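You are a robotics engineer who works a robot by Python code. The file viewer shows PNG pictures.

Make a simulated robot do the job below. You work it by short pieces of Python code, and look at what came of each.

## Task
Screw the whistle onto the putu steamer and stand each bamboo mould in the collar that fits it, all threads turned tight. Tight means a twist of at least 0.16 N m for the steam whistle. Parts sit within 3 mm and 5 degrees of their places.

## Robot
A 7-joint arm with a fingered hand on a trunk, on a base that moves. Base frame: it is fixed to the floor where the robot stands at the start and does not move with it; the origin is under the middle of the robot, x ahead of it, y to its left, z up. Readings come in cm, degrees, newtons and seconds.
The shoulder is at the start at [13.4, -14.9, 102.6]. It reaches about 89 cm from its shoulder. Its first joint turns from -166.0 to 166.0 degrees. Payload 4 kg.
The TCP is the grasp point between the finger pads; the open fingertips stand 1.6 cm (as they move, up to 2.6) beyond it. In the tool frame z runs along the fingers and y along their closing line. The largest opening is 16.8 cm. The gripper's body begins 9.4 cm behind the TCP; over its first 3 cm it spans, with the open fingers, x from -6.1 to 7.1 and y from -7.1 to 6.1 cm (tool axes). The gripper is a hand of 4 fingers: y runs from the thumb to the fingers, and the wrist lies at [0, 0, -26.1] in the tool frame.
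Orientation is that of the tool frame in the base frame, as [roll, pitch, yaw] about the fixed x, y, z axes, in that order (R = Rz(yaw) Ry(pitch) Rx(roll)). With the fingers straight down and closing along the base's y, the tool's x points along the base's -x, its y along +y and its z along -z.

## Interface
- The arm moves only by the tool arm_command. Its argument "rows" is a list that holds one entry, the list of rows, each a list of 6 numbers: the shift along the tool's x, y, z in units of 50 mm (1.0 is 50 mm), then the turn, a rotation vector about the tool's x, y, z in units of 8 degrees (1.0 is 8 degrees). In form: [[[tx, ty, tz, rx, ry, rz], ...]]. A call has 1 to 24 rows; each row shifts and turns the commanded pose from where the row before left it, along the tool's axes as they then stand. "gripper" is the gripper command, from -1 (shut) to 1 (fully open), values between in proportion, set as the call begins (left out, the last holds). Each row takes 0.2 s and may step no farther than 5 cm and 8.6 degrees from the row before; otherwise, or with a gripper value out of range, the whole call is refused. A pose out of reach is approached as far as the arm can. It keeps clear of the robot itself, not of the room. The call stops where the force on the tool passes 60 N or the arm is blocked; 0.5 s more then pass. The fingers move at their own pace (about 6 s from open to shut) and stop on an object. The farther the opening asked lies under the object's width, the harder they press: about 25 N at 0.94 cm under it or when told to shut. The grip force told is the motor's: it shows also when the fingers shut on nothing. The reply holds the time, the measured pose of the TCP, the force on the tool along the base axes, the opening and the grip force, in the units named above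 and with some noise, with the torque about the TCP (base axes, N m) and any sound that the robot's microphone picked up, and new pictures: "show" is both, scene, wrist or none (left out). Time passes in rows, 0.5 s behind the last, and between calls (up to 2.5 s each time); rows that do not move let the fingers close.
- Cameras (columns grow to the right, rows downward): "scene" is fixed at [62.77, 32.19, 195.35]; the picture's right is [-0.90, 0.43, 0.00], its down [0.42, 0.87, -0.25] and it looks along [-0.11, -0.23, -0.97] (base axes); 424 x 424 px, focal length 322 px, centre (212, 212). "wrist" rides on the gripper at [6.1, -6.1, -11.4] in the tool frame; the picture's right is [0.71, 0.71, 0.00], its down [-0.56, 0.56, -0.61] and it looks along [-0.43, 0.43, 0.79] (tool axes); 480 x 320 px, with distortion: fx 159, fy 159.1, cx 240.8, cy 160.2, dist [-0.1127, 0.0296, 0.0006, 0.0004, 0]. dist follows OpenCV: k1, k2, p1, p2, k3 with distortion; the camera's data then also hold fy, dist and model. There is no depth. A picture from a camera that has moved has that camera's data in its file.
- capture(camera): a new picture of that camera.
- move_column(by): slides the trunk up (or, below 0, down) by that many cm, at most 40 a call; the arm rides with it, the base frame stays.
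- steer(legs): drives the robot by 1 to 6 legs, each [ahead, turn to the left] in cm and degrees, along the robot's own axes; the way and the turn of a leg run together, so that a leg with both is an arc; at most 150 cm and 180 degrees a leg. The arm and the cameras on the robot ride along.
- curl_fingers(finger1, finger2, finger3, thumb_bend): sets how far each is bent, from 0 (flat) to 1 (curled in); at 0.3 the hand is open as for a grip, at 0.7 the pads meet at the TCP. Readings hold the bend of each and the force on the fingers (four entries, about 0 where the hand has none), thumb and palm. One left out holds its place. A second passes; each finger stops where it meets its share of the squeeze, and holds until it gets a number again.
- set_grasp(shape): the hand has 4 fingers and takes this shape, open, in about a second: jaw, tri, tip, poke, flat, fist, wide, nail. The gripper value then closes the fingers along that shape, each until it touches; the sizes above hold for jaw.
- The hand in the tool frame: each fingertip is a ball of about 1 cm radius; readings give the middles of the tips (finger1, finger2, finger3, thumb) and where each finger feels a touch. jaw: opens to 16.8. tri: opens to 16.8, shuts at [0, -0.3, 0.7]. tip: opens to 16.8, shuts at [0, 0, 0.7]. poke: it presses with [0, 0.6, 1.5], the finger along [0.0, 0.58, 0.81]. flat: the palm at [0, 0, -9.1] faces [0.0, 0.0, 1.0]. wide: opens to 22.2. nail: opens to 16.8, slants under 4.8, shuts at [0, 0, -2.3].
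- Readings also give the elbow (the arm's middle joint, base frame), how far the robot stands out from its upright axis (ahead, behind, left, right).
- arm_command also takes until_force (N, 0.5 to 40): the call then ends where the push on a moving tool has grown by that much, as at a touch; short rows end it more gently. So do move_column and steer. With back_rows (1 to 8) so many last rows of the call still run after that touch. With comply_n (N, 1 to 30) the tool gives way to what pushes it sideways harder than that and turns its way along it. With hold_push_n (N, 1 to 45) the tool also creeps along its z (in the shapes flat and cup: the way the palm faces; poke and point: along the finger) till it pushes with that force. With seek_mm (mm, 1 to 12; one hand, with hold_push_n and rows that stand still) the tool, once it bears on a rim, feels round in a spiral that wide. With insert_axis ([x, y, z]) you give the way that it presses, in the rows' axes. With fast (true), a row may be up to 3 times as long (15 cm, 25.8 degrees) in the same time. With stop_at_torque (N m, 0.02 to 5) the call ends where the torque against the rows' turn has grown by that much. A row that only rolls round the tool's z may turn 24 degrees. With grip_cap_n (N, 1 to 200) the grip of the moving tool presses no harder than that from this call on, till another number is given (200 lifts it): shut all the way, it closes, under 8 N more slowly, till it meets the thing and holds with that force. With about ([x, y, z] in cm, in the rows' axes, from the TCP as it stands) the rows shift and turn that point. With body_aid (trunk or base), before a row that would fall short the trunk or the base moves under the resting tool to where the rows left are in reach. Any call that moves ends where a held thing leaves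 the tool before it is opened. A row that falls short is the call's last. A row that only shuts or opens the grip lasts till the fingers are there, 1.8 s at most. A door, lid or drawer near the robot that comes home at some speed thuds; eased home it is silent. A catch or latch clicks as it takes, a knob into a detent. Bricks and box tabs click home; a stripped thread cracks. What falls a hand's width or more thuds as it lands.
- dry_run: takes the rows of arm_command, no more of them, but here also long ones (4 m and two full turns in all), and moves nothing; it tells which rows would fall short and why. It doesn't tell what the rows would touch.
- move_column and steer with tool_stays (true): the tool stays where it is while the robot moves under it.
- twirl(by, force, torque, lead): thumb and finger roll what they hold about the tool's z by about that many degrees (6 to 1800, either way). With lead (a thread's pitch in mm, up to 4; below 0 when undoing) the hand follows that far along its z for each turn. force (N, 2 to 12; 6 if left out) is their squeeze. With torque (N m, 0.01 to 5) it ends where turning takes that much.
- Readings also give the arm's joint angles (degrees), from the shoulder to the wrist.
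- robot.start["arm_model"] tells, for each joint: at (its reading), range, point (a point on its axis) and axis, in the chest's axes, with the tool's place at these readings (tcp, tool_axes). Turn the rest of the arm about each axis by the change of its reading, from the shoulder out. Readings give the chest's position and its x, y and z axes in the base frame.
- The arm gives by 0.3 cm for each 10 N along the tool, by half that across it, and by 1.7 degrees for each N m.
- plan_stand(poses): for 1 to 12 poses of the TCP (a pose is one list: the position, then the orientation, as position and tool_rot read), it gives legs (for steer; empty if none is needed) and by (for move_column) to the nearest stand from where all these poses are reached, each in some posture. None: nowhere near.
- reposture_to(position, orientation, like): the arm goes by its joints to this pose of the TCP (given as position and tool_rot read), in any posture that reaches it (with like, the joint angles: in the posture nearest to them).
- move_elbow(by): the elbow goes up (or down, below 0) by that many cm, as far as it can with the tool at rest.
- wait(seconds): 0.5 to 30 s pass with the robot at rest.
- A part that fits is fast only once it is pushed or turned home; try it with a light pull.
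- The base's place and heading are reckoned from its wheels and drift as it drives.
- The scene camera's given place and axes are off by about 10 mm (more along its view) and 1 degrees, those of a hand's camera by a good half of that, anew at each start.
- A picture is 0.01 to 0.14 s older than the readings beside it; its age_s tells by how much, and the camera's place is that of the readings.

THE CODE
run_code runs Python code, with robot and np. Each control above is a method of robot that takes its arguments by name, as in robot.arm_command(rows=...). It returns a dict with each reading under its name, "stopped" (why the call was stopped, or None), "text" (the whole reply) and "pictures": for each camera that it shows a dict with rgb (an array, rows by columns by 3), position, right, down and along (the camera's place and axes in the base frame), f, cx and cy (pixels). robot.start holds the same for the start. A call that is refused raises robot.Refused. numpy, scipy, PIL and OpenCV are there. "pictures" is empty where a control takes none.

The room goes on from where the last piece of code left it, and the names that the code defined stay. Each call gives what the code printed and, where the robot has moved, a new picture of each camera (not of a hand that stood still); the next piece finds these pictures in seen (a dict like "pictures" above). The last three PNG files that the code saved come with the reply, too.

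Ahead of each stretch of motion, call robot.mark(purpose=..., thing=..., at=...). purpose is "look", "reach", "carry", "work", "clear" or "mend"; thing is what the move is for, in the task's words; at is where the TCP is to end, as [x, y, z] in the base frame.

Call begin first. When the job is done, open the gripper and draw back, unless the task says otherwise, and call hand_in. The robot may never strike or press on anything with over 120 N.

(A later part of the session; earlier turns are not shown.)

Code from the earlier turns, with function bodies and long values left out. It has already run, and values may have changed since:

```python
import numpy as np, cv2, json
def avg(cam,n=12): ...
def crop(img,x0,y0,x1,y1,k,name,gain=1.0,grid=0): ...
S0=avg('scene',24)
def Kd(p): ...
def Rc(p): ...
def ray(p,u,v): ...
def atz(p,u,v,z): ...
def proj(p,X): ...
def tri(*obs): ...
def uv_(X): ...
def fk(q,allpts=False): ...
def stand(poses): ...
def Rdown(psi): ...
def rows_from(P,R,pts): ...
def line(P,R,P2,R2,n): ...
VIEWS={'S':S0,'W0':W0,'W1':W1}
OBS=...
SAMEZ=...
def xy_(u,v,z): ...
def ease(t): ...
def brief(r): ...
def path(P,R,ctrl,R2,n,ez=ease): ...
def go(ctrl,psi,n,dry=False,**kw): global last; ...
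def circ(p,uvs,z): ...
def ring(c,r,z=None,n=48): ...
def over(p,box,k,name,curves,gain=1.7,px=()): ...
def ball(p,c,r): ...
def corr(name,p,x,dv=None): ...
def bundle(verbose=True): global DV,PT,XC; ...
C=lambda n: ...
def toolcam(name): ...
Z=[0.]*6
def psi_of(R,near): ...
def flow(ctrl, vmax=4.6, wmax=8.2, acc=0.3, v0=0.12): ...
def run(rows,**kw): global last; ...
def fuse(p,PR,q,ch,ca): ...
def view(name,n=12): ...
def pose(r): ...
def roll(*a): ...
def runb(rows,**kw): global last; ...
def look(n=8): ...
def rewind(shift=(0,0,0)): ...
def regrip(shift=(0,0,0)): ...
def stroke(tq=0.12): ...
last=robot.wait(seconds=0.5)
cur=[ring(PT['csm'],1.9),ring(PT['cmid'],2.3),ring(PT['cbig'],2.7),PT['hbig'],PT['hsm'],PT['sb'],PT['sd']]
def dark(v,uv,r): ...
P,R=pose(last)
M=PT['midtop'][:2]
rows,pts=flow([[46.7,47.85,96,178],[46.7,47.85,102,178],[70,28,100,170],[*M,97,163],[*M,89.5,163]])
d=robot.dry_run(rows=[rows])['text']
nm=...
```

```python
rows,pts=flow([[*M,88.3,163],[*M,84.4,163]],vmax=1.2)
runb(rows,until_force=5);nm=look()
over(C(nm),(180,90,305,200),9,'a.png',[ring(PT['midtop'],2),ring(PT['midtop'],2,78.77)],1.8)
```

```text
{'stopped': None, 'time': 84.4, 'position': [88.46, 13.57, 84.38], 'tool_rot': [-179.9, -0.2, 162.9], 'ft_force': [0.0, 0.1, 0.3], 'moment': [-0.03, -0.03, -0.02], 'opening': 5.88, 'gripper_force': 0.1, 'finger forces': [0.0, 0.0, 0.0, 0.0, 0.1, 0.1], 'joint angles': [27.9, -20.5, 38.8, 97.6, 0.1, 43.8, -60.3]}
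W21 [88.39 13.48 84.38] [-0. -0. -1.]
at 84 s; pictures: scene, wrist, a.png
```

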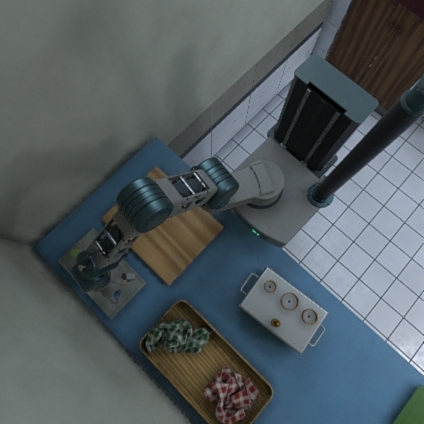

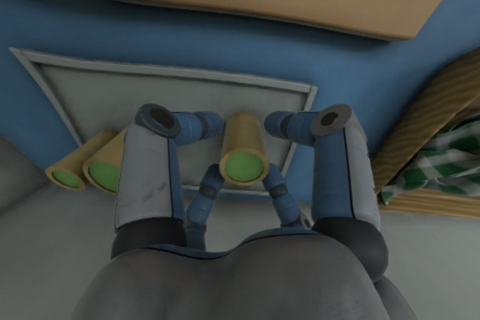

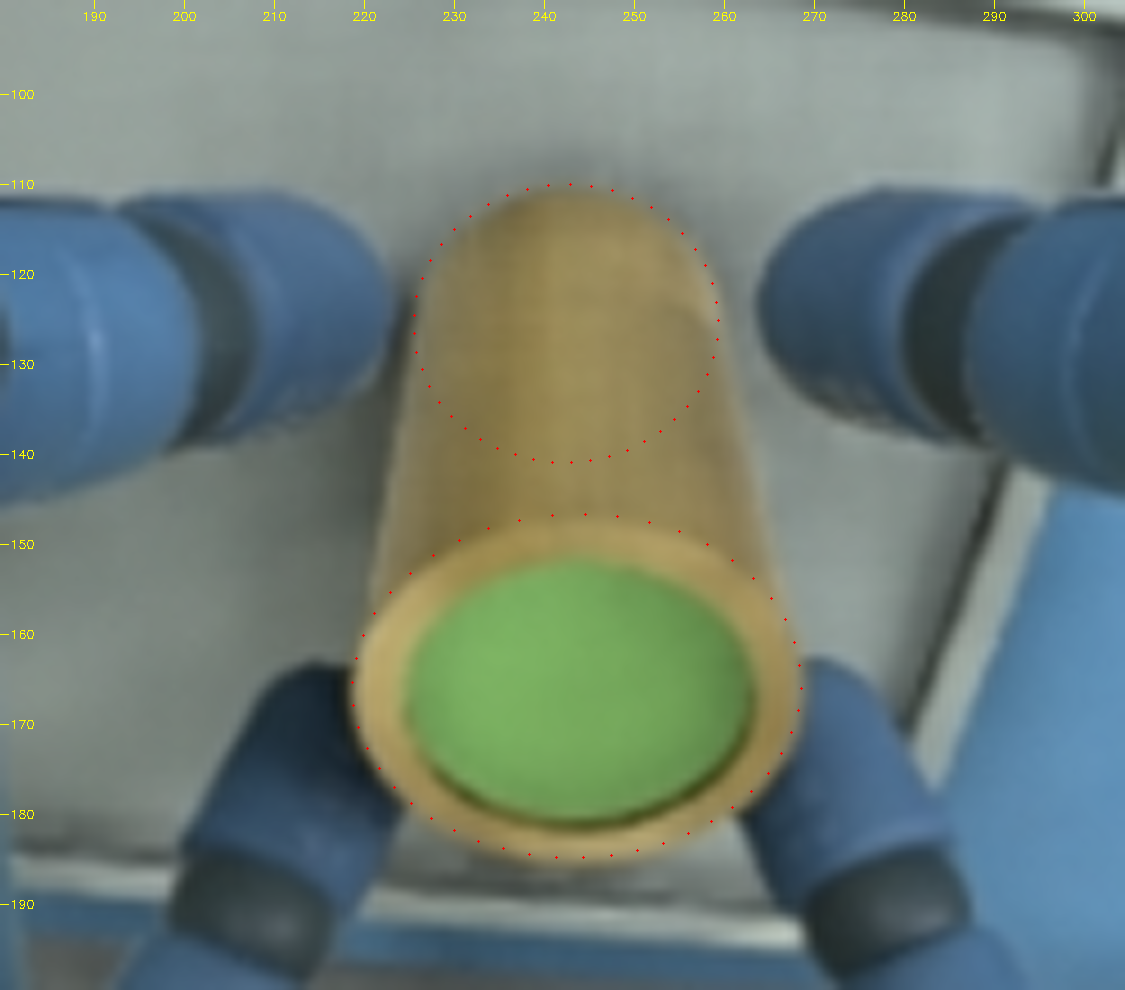

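```python
run([Z]*5,gripper=-1,grip_cap_n=10);nm=look()
ZG=pose(last)[0][2]
over(toolcam(nm),(180,90,305,200),9,'a.png',[ring([0,0,ZG-86.27],2),ring([0,0,ZG-78.77],2)],1.8)
```

```text
time: 86.8
position: [88.46, 13.57, 84.38]
tool_rot: [-179.9, 0.0, 163.0]
ft_force: [0.5, 0.6, -0.3]
mean force: [-0.04, 0.02, 0.18]
moment: [0.0, 0.02, -0.01]
opening: 4.03
gripper_force: 9.7
shape: jaw
bend: [0.62, 0.63, 0.62, 0.6]
finger forces: [8.2, 8.3, 7.8, 0.0, 7.3, 0.0]
fingertips: [[2.76, -0.02, 0.62], [0.09, 2.52, 0.66], [-2.56, -0.05, 0.57], [0.01, -2.85, 0.41]]
touch: [[1.95, 0.0, 0.61], [-0.07, 1.85, 0.58], [-1.89, 0.02, 0.57], [0.0, -2.19, 0.41]]
joint angles: [27.9, -20.5, 38.7, 97.6, 0.1, 43.7, -60.3]
elbow: [66.44, 8.36, 128.58]
joints allow a turn about the tool's z of: [240.0, -120.0]
trunk travel left (down, up): [-58.9, 0.1]
robot x, y, heading: [25.42, 4.41, 19.9]
stands out: [68.5, 25.5, 26.7, 26.7]
chest position: [25.78, 4.62, 110.54]
chest axes: [[0.9391, 0.3437, -0.0001], [-0.3437, 0.9391, 0.0], [0.0001, 0.0, 1.0]]
W22 [88.42 13.49 84.41] [-0. -0. -1.]
at 87 s; pictures: scene, wrist, a.png
```

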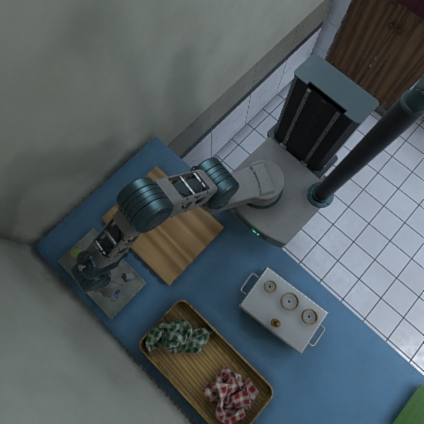

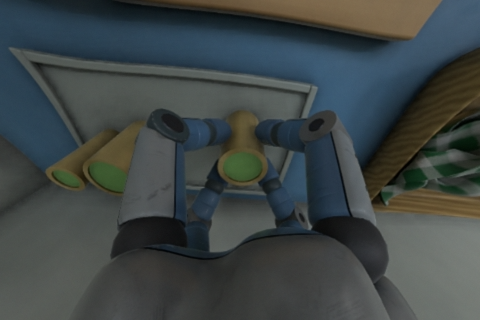

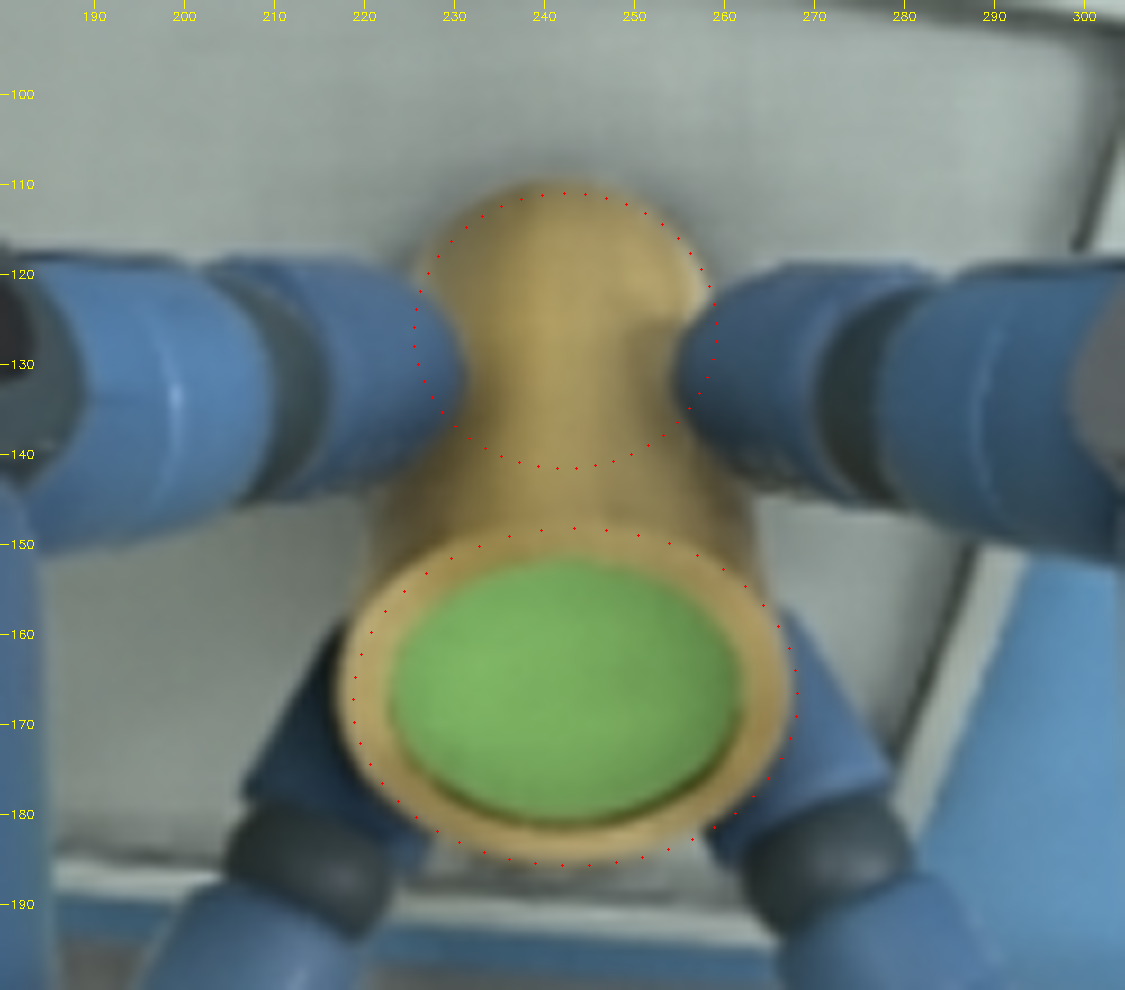

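```python
CO={n:(PT['c'+n][:2]+PT['h'+n][:2])/2 for n in('sm','big','mid')}
def carry(n,off,thing,lift=96):
    P,R=pose(last);p0=psi_of(R,163);T=CO[n]-(Rdown(162)@np.r_[off,0])[:2];zh=90.46+(ZG-78.77)+1.3
    rows,pts=flow([[*P[:2],89,p0],[*P[:2],lift,p0],[*(.75*P[:2]+.25*T),104,162],[*T,104.5,162],[*T,100.5,162],[*T,zh,162]])
    print(len(rows),np.array([p for p,r in pts]))
    d=robot.dry_run(rows=[rows])['text'];print(d)
    assert d.startswith('every') and len(rows)<=24
    robot.mark(purpose="carry",thing=thing,at=[float(T[0]),float(T[1]),float(ZG+10.2)])
    run(rows);return look()
nm=carry('mid',(.03,-.15),"middle bamboo mould")
P,R=pose(last)
over(C(nm),(190,85,295,195),10,'a.png',[ring([*CO['mid'],90.46],2.14),ring([*CO['mid'],90.46],2.44)],1.5)
over(toolcam(nm),(190,85,295,195),10,'b.png',[ring([.03,-.15,ZG-86.27],2),ring([.03,-.15,ZG-78.77],2)],1.5)
```

```text
22 [[ 88.42  13.49  84.94]
 [ 88.42  13.49  86.8 ]
 [ 88.42  13.49  89.99]
 [ 88.    13.79  94.32]
 [ 85.47  15.6   97.42]
 [ 82.38  17.81  99.68]
 [ 79.05  20.2  101.33]
 [ 75.55  22.7  102.37]
 [ 72.    25.25 103.07]
 [ 68.42  27.81 103.55]
 [ 64.83  30.38 103.88]
 [ 61.24  32.95 104.09]
 [ 57.64  35.53 104.21]
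 [ 54.04  38.11 104.27]
 [ 50.45  40.68 104.28]
 [ 46.85  43.26 104.23]
 [ 43.25  45.84 104.1 ]
 [ 39.66  48.41 103.81]
 [ 36.17  50.91 102.88]
 [ 35.97  51.06  99.79]
 [ 35.97  51.06  97.93]
 [ 35.97  51.06  97.4 ]]
every row is in reach
fingertips at the last pose, as now bent (base frame): [[33.2, 51.8, 96.5], [36.6, 53.4, 96.5], [38.3, 50.2, 96.5], [34.9, 48.2, 96.6]]
time: 91.6
position: [35.92, 51.04, 97.12]
tool_rot: [-179.9, 0.3, 162.2]
ft_force: [-0.2, -0.2, -1.2]
moment: [0.01, -0.03, -0.04]
opening: 4.03
gripper_force: 10.4
shape: jaw
bend: [0.62, 0.63, 0.62, 0.6]
finger forces: [8.1, 8.2, 7.7, 0.0, 7.4, 0.0]
fingertips: [[2.76, -0.02, 0.62], [0.09, 2.52, 0.66], [-2.56, -0.05, 0.57], [0.01, -2.85, 0.41]]
touch: [[2.04, -0.02, 0.59], [-0.01, 1.83, 0.53], [-1.83, -0.02, 0.6], [-0.02, -2.21, 0.44]]
joint angles: [-34.8, -44.7, 4.4, 120.0, 0.4, 55.8, 27.1]
elbow: [40.16, 25.71, 136.73]
joints allow a turn about the tool's z of: [160.0, -200.0]
trunk travel left (down, up): [-58.9, 0.1]
robot x, y, heading: [25.42, 4.41, 19.9]
stands out: [32.1, 25.5, 46.7, 26.7]
chest position: [25.76, 4.65, 110.55]
chest axes: [[0.9391, 0.3437, 0.0], [-0.3437, 0.9391, -0.0003], [-0.0001, 0.0003, 1.0]]
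W23 [35.87 51.02 97.13] [ 0. -0. -1.]
at 92 s; pictures: scene, wrist, a.png, b.png
```

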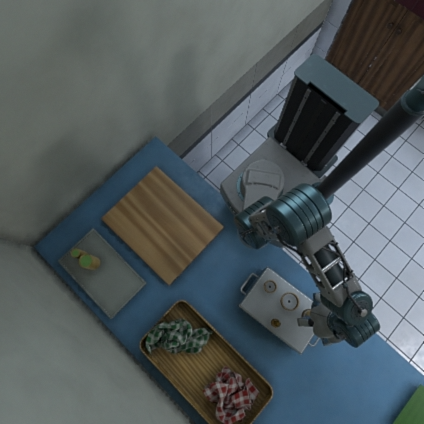

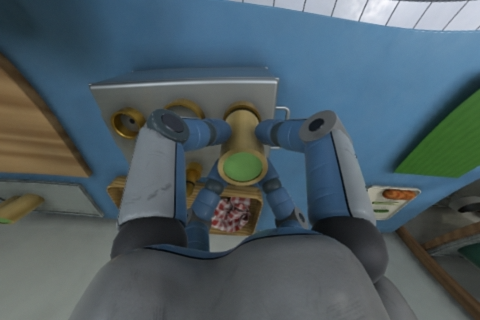

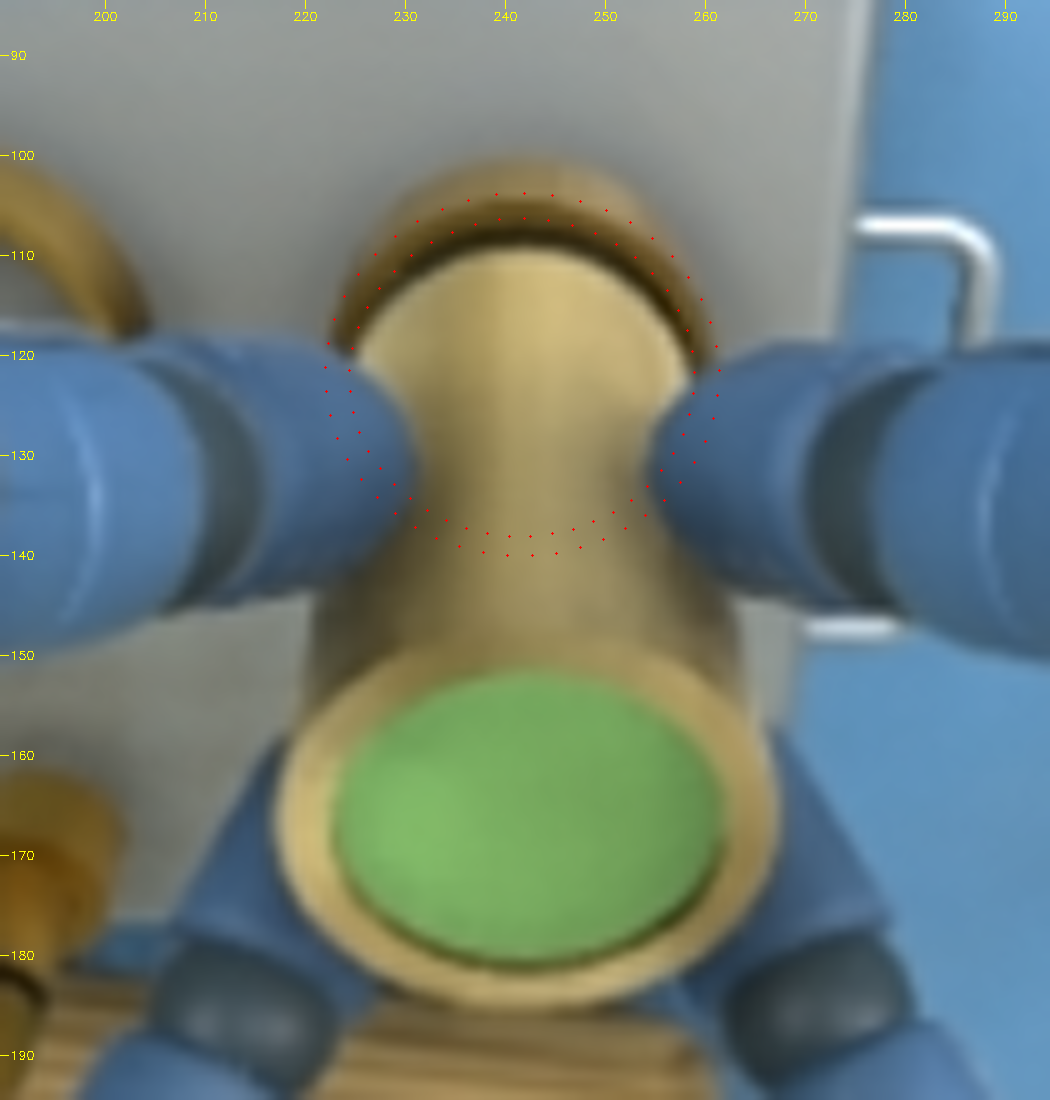

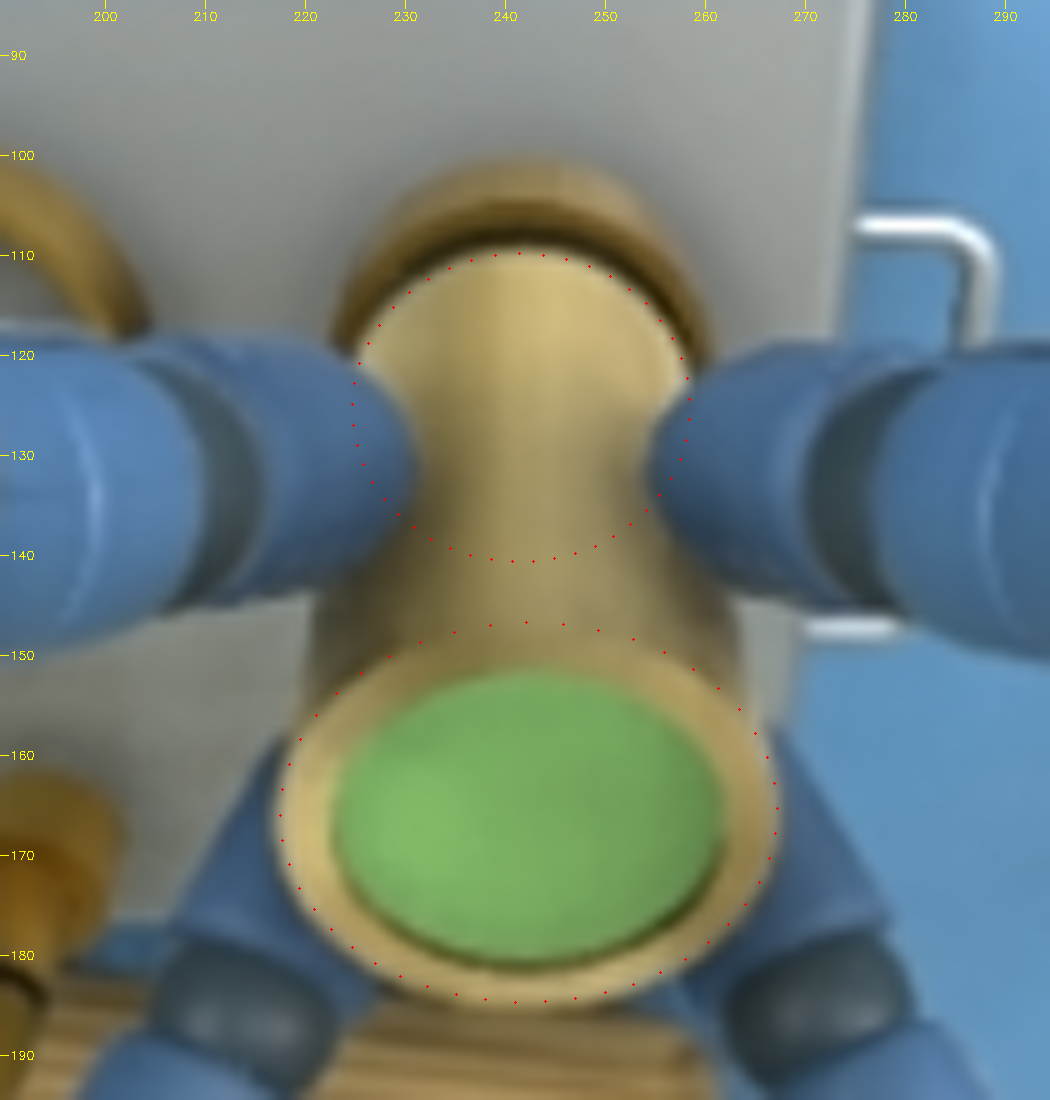

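```python
def lower(shift,zend):
    P,R=pose(last);P1=P+[shift[0],shift[1],-.25];n=int(np.ceil((P1[2]-zend)/.25))
    pts=[(P1,R)]+[(np.r_[P1[:2],z],R) for z in np.linspace(P1[2],zend,n+1)[1:]]
    runb(rows_from(P,R,pts),until_force=3.5);return look()
nm=lower((.10,.06),94.2)
over(C(nm),(190,85,295,195),10,'a.png',[ring([*CO['mid'],90.46],2.14),ring([*CO['mid'],96.45],2.0)],1.5)
```

```text
{'stopped': "stopped in row 6: the force on the tool changed by as much as was asked; the commanded pose now lies on the row's line, as far along as the tool got", 'time': 93.4, 'position': [35.91, 51.04, 96.06], 'tool_rot': [-180.0, 0.3, 162.1], 'ft_force': [0.6, 0.9, 1.2], 'moment': [0.03, -0.04, -0.01], 'opening': 3.95, 'gripper_force': 9.2, 'finger forces': [8.3, 8.8, 8.6, 0.1, 7.5, 0.0], 'joint angles': [-34.7, -44.8, 5.6, 121.0, 0.4, 53.5, 27.1]}
W24 [35.96 51.01 96.03] [ 0. -0. -1.]
at 93 s; pictures: scene, wrist, a.png
```

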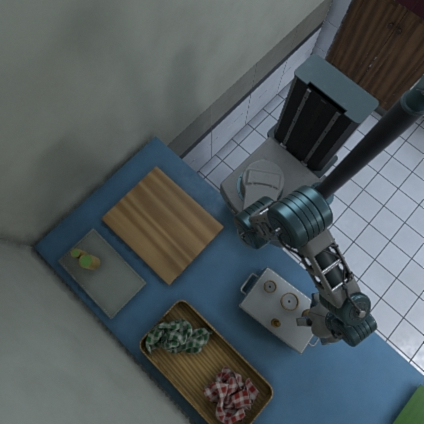

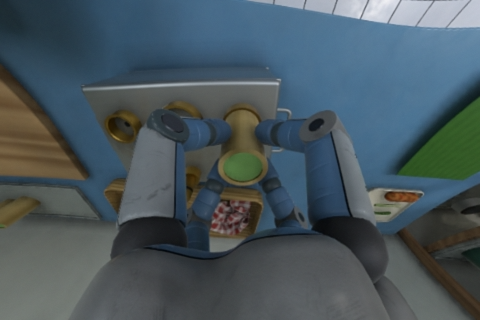

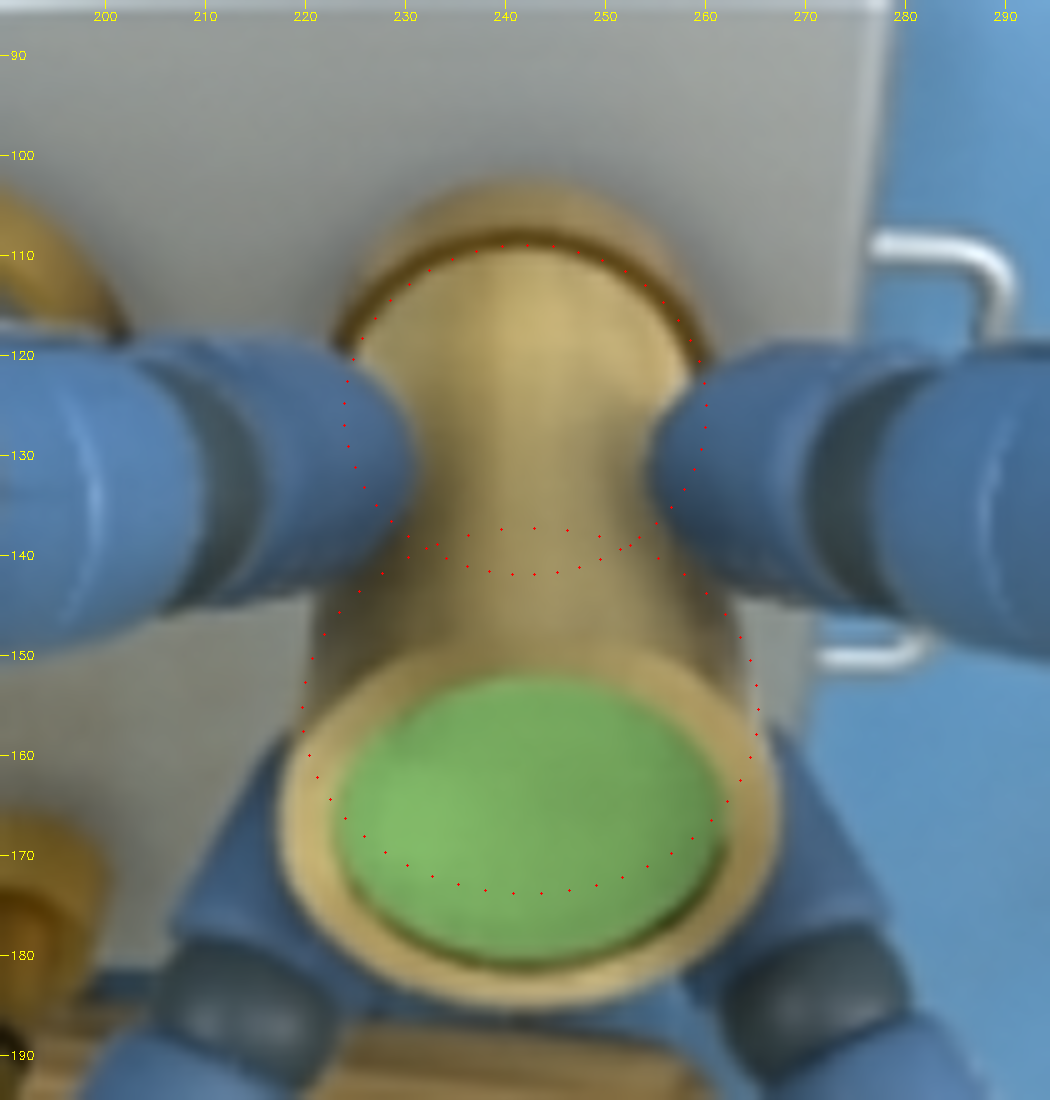

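```python
def lower(shift,zend,dz0=-.25):
    P,R=pose(last);P1=P+[shift[0],shift[1],dz0];n=int(np.ceil((P1[2]-zend)/.25))
    pts=[(P1,R)]+[(np.r_[P1[:2],z],R) for z in np.linspace(P1[2],zend,n+1)[1:]]
    runb(rows_from(P,R,pts),until_force=4);return look()
nm=lower((.145,.075),94.2,0.05)
over(C(nm),(190,85,295,195),10,'a.png',[ring([*CO['mid'],90.46],2.14),ring([*CO['mid'],96.45],2.0)],1.5)
```

```text
{'stopped': "stopped in row 9: the force on the tool changed by as much as was asked; the commanded pose now lies on the row's line, as far along as the tool got", 'time': 95.9, 'position': [36.03, 51.1, 94.46], 'tool_rot': [-180.0, 0.3, 162.2], 'ft_force': [0.7, 0.6, 1.1], 'moment': [0.02, 0.01, 0.02], 'opening': 3.93, 'gripper_force': 10.6, 'finger forces': [8.9, 9.6, 9.4, 0.0, 7.5, 0.0], 'joint angles': [-34.5, -44.7, 7.4, 122.1, 0.4, 50.6, 26.9]}
W25 [36.09 51.1  94.52] [ 0. -0. -1.]
at 96 s; pictures: scene, wrist, a.png
```

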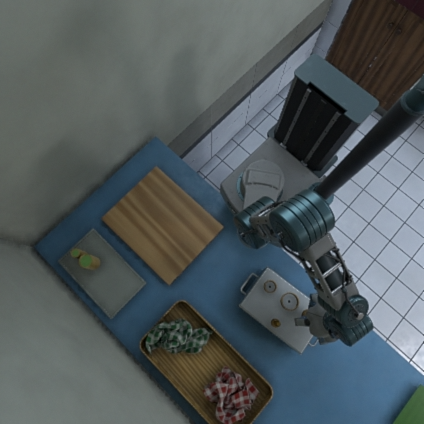

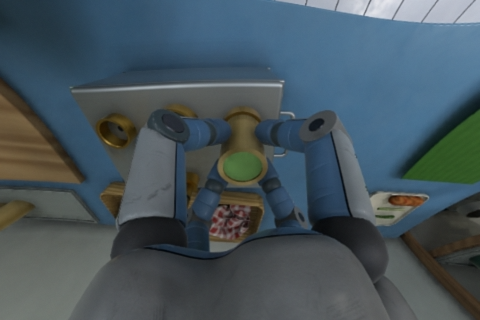

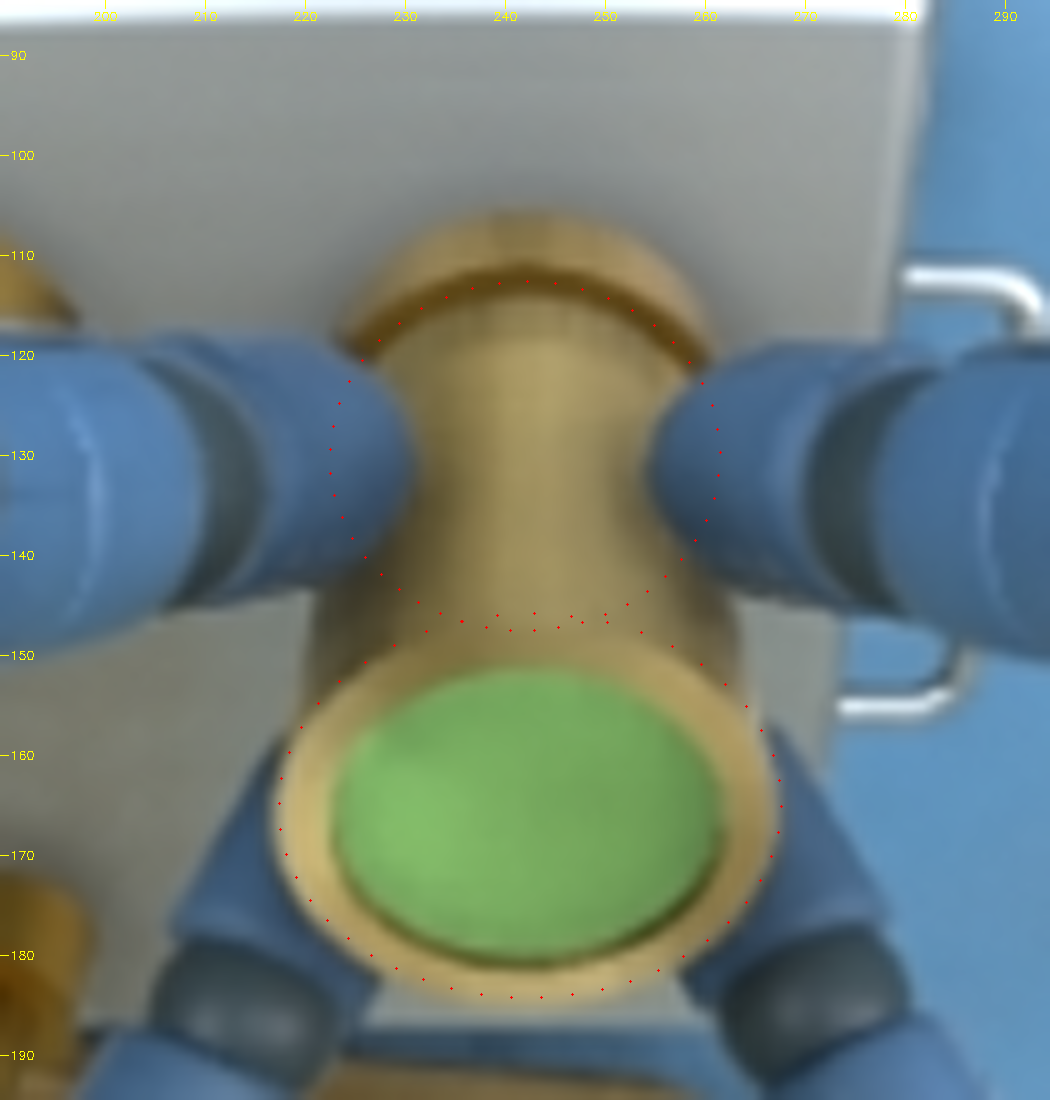

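```python
def release_and_reach(thing0,g0,M,psi,g1,thing):
    P,R=pose(last);p0=psi_of(R,162)
    robot.mark(purpose="clear",thing=thing0,at=[float(P[0]),float(P[1]),101.0])
    runb([Z],gripper=g0);assert max(last['finger forces'])<.6
    rows,pts=flow([[*P[:2],98,p0],[*P[:2],103.5,p0],[*(.4*P[:2]+.6*M),102,psi],[*M,97,psi],[*M,89.5,psi]])
    d=robot.dry_run(rows=[rows])['text'];print(len(rows),d)
    assert d.startswith('every') and len(rows)<=24
    robot.mark(purpose="reach",thing=thing,at=[float(M[0]),float(M[1]),84.4])
    runb(rows,gripper=g1);return look()
M=PT['big2'][:2]
nm=release_and_reach("middle bamboo mould",-0.25,M,164,-0.25,"big bamboo mould")
over(C(nm),(140,70,320,210),7,'a.png',[ring(PT['big2'],2.4),ring(PT['big2'],2.4,78.77),ring(PT['smtop'],1.6)],1.6)
S4=avg('scene',12);crop(np.hstack([S0['rgb'][258:363,230:335],S4['rgb'][258:363,230:335]]),0,0,210,105,7,'b.png',1.4);
```

```text
{'stopped': None, 'time': 97.2, 'position': [36.03, 51.1, 94.44], 'tool_rot': [-179.9, 0.3, 162.2], 'ft_force': [0.0, 0.9, 0.5], 'moment': [0.0, 0.02, 0.01], 'opening': 6.37, 'gripper_force': 0.0, 'finger forces': [0.0, 0.0, 0.0, 0.1, 0.0, 0.0], 'joint angles': [-34.5, -44.7, 7.4, 122.1, 0.3, 50.6, 26.9]}
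mean force [-0.03, -0.05, 0.39]
23 every row is in reach
fingertips at the last pose, as now bent (base frame): [[91.1, 4.3, 88.7], [96.2, 7.1, 88.7], [99.0, 2.0, 88.7], [93.9, -0.8, 88.7]]
{'stopped': None, 'time': 102.1, 'position': [95.28, 3.06, 88.99], 'tool_rot': [179.8, -0.3, 163.7], 'ft_force': [-0.5, -0.2, -0.5], 'moment': [-0.04, -0.02, 0.01], 'opening': 6.38, 'gripper_force': 0.1, 'finger forces': [0.0, 0.1, 0.0, 0.0, 0.0, 0.0], 'joint angles': [33.0, -13.0, 45.4, 74.8, -0.3, 60.0, -73.4]}
W26 [95.22  3.11 89.01] [-0.  0. -1.]
at 102 s; pictures: scene, wrist, a.png, b.png
```

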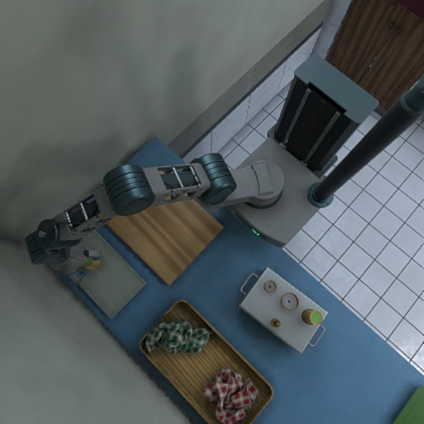

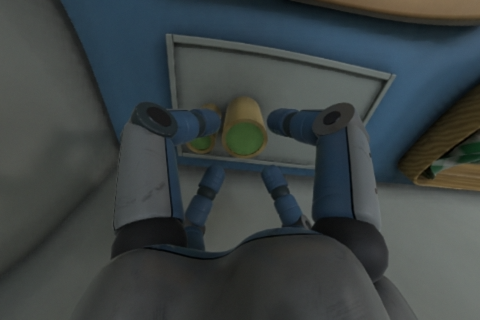

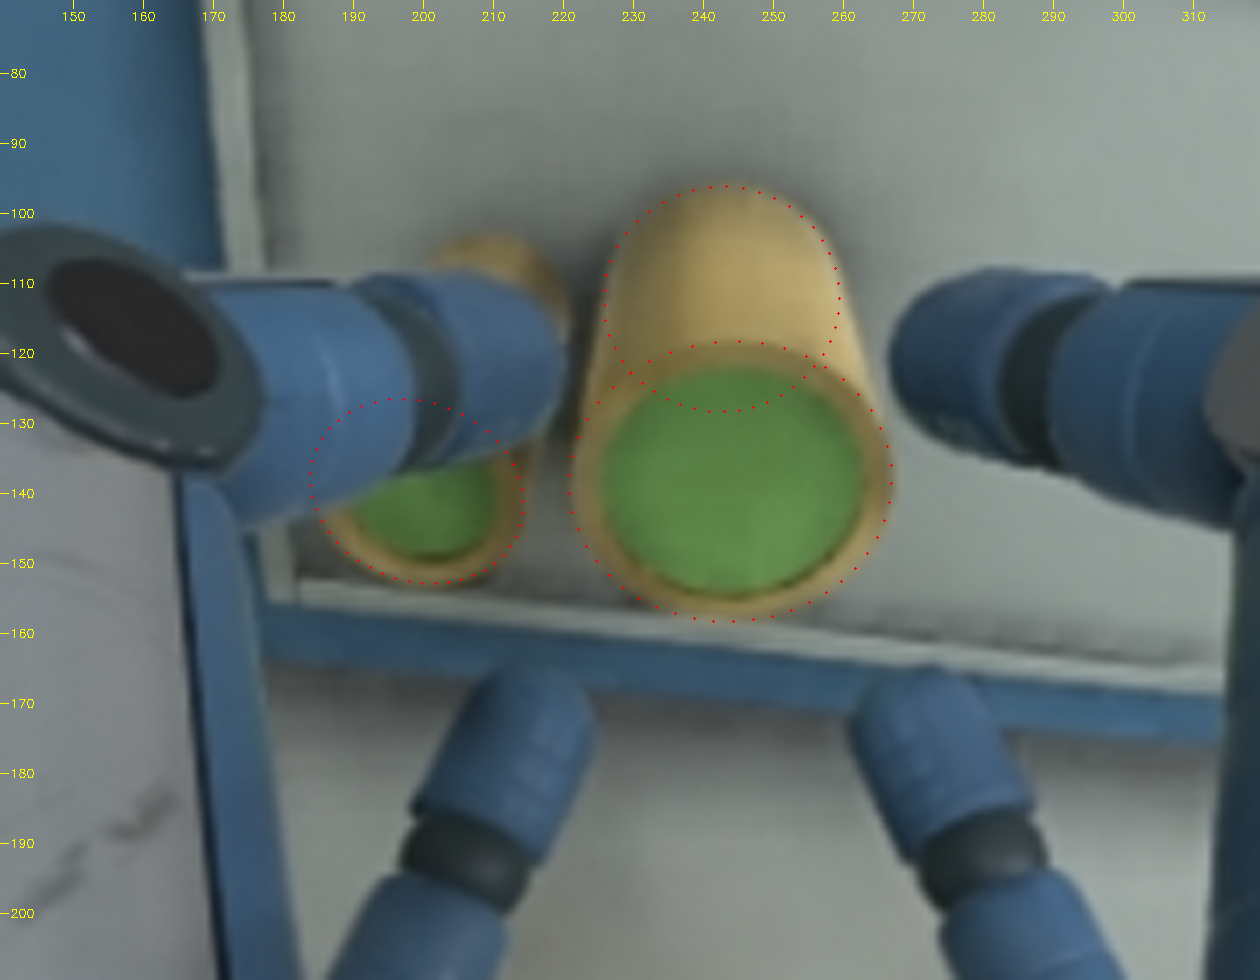

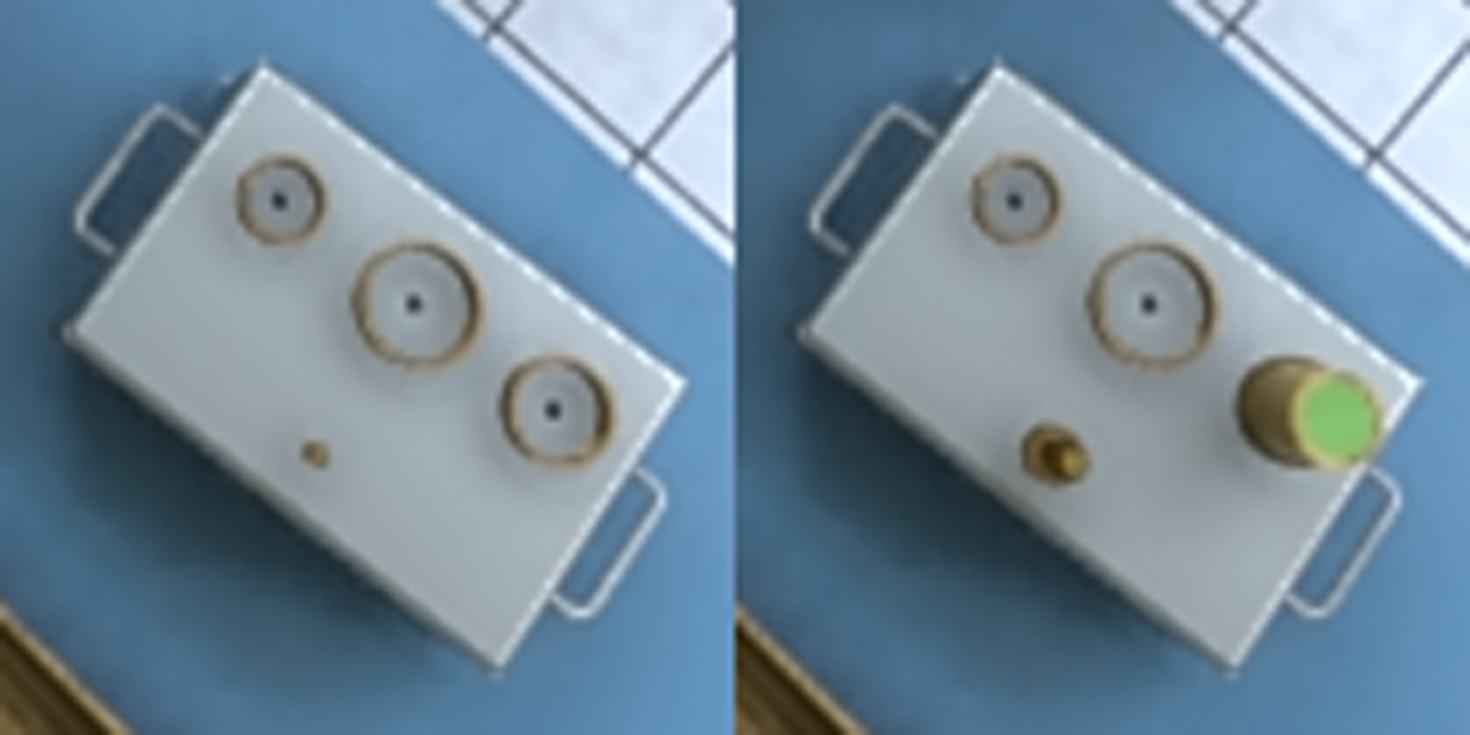

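```python
rows,pts=flow([[*M,88.2,164],[*M,84.4,164]],vmax=1.2)
runb(rows,until_force=5);nm=look()
over(C(nm),(160,85,305,205),8,'a.png',[ring(PT['big2'],2.4),ring(PT['big2'],2.4,78.77),ring(PT['smtop'],1.6)],1.8)
def green(nm,c):
    a=VIEWS[nm]['rgb'];m=((a[...,1]>1.12*a[...,0])&(a[...,1]>1.3*a[...,2])).astype(np.uint8)
    n,lab,st,ce=cv2.connectedComponentsWithStats(m);uv=proj(C(nm),c)[0];k=lab[int(uv[1]),int(uv[0])]
    if k==0:return None
    cs=cv2.findContours((lab==k).astype(np.uint8),0,1)[0][0][:,0]
    return circ(C(nm),[tuple(map(float,q)) for q in cs[::2]],c[2])[0]
g=green(nm,PT['big2']);print(g)
if not last['stopped'] and g is not None and np.linalg.norm(g[:2]-pose(last)[0][:2])<.35:
    run([Z]*5,gripper=-1,grip_cap_n=10);nm=look();ZG=pose(last)[0][2]
    over(toolcam(nm),(160,85,305,205),8,'b.png',[ring([0,0,ZG-86.27],2.4),ring([0,0,ZG-78.77],2.4)],1.8)
```

```text
{'stopped': None, 'time': 104.6, 'position': [95.1, 3.21, 84.56], 'tool_rot': [179.8, -0.1, 164.4], 'ft_force': [-0.5, 0.0, 0.7], 'moment': [-0.01, 0.0, 0.01], 'opening': 6.38, 'gripper_force': 0.0, 'finger forces': [0.1, 0.1, 0.0, 0.0, 0.0, 0.1], 'joint angles': [33.0, -13.2, 49.8, 76.3, -0.3, 54.0, -73.7]}
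W27 [95.11  3.32 84.59] [-0.  0. -1.]
[95.07  3.19 86.27]
time: 106.8
position: [95.1, 3.21, 84.54]
tool_rot: [179.8, 0.0, 164.4]
ft_force: [0.0, 0.1, -0.2]
mean force: [-0.21, -0.11, -0.02]
moment: [0.01, -0.01, -0.02]
opening: 4.7
gripper_force: 10.2
shape: jaw
bend: [0.61, 0.6, 0.6, 0.58]
finger forces: [8.6, 9.1, 8.0, 0.1, 8.4, 0.1]
fingertips: [[2.97, 0.01, 0.63], [0.02, 2.98, 0.68], [-3.26, 0.05, 0.62], [-0.06, -3.05, 0.48]]
touch: [[2.24, -0.05, 0.63], [0.15, 2.27, 0.58], [-2.48, 0.12, 0.68], [-0.06, -2.43, 0.55]]
joint angles: [33.0, -13.2, 49.8, 76.4, -0.3, 53.9, -73.7]
elbow: [70.24, 3.05, 124.67]
joints allow a turn about the tool's z of: [260.0, -100.0]
trunk travel left (down, up): [-58.9, 0.1]
robot x, y, heading: [25.42, 4.41, 19.9]
stands out: [71.8, 25.5, 26.7, 32.2]
chest position: [25.78, 4.61, 110.55]
chest axes: [[0.9391, 0.3437, -0.0001], [-0.3437, 0.9391, 0.0], [0.0001, 0.0, 1.0]]
W28 [95.1   3.31 84.56] [-0.  0. -1.]
at 107 s; pictures: scene, wrist, a.png, b.png
```

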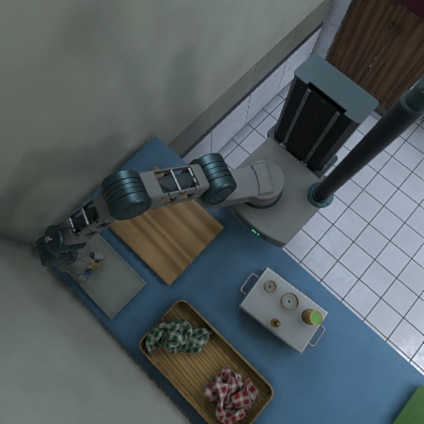

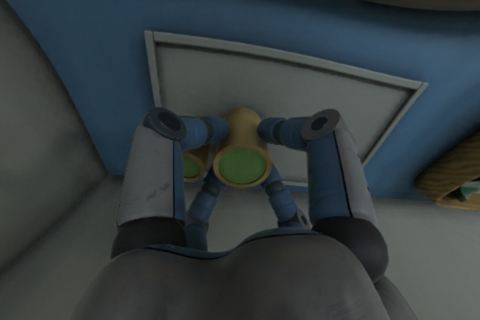

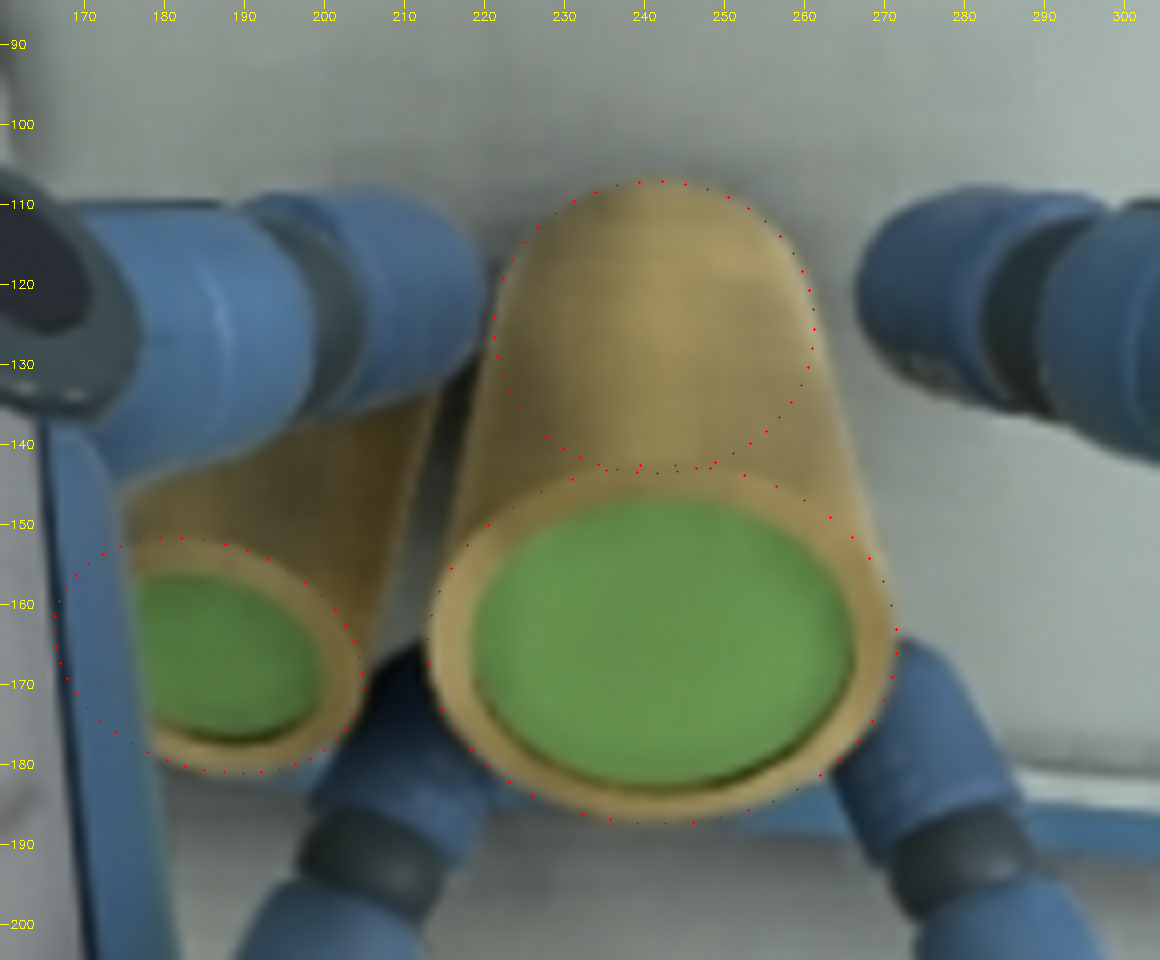

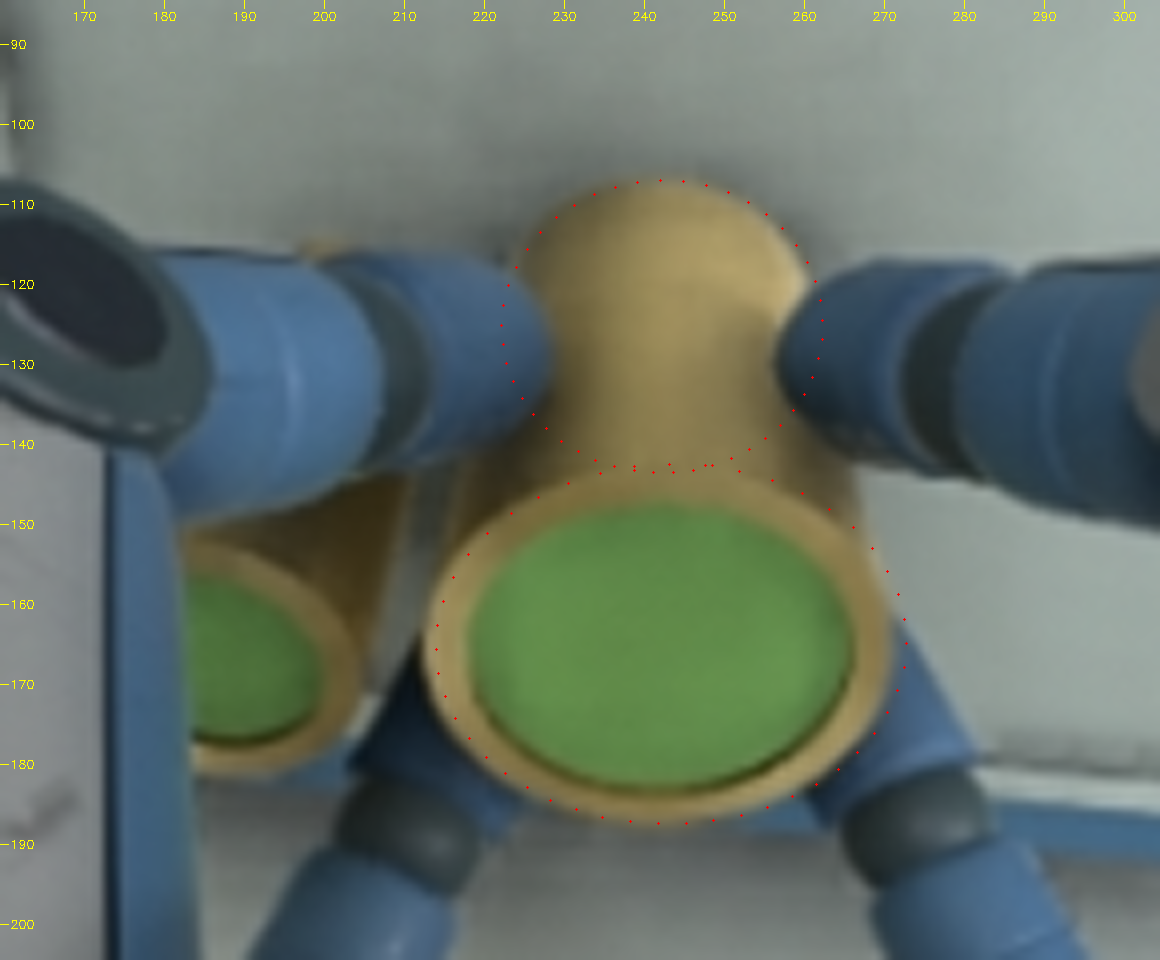

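```python
for n in('big','sm'):CO[n]=CO[n]+[.06,.03]
off=(-.08,-.09)
nm=carry('big',off,"big bamboo mould",lift=98)
P,R=pose(last);foot=P+R@np.r_[off,ZG-78.77];print('foot',foot,'collar',CO['big'])
over(C(nm),(205,85,280,135),16,'a.png',[ring([*CO['big'],90.46],2.53),ring([*CO['big'],90.46],2.82)],1.5)
over(toolcam(nm),(190,85,295,195),10,'b.png',[ring([*off,ZG-86.27],2.4),ring([*off,ZG-78.77],2.4)],1.5)
over(C(nm),(150,85,340,195),7,'c.png',[ring([*CO['sm'],90.46],1.72),ring([*CO['sm'],90.46],2.05),[[*CO['sm'],89.0]],ring([*CO['mid'],96.4],2)],1.5)
```

```text
23 [[ 95.1    3.31  85.1 ]
 [ 95.1    3.31  86.97]
 [ 95.1    3.31  90.19]
 [ 94.98   3.4   94.64]
 [ 92.85   4.97  98.13]
 [ 89.7    7.28 100.26]
 [ 86.29   9.79 101.67]
 [ 82.76  12.39 102.54]
 [ 79.19  15.01 103.12]
 [ 75.61  17.64 103.53]
 [ 72.02  20.28 103.82]
 [ 68.43  22.93 104.02]
 [ 64.83  25.57 104.16]
 [ 61.23  28.21 104.24]
 [ 57.64  30.86 104.27]
 [ 54.04  33.51 104.27]
 [ 50.44  36.15 104.22]
 [ 46.84  38.8  104.09]
 [ 43.25  41.44 103.8 ]
 [ 39.73  44.02 102.98]
 [ 39.39  44.28  99.96]
 [ 39.39  44.28  98.09]
 [ 39.39  44.28  97.55]]
every row is in reach
fingertips at the last pose, as now bent (base frame): [[36.5, 45.4, 96.7], [40.3, 47.3, 96.7], [42.4, 43.4, 96.8], [38.4, 41.5, 96.8]]
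time: 111.8
position: [39.18, 44.27, 97.18]
tool_rot: [180.0, 0.4, 161.8]
ft_force: [-0.1, -0.3, -1.3]
moment: [0.02, 0.02, 0.0]
opening: 4.61
gripper_force: 9.7
shape: jaw
bend: [0.6, 0.6, 0.6, 0.59]
finger forces: [7.8, 8.8, 8.2, 0.1, 7.7, 0.0]
fingertips: [[2.97, 0.01, 0.63], [0.02, 2.98, 0.68], [-3.26, 0.05, 0.62], [0.07, -3.19, 0.57]]
touch: [[2.26, -0.1, 0.6], [0.02, 2.31, 0.63], [-2.46, 0.1, 0.6], [-0.05, -2.54, 0.52]]
joint angles: [-32.7, -42.7, -9.5, 135.0, 0.4, 54.6, 23.3]
elbow: [41.77, 19.09, 137.25]
joints allow a turn about the tool's z of: [170.0, -200.0]
trunk travel left (down, up): [-58.9, 0.1]
robot x, y, heading: [25.42, 4.41, 19.9]
stands out: [33.3, 25.5, 39.5, 26.7]
chest position: [25.65, 4.63, 110.58]
chest axes: [[0.9391, 0.3437, 0.0], [-0.3437, 0.9391, -0.0003], [-0.0001, 0.0003, 1.0]]
W29 [39.16 44.33 97.18] [ 0. -0. -1.]
foot [39.24 44.2  91.39] collar [39.43 44.17]
at 112 s; pictures: scene, wrist, a.png, b.png, c.png
```

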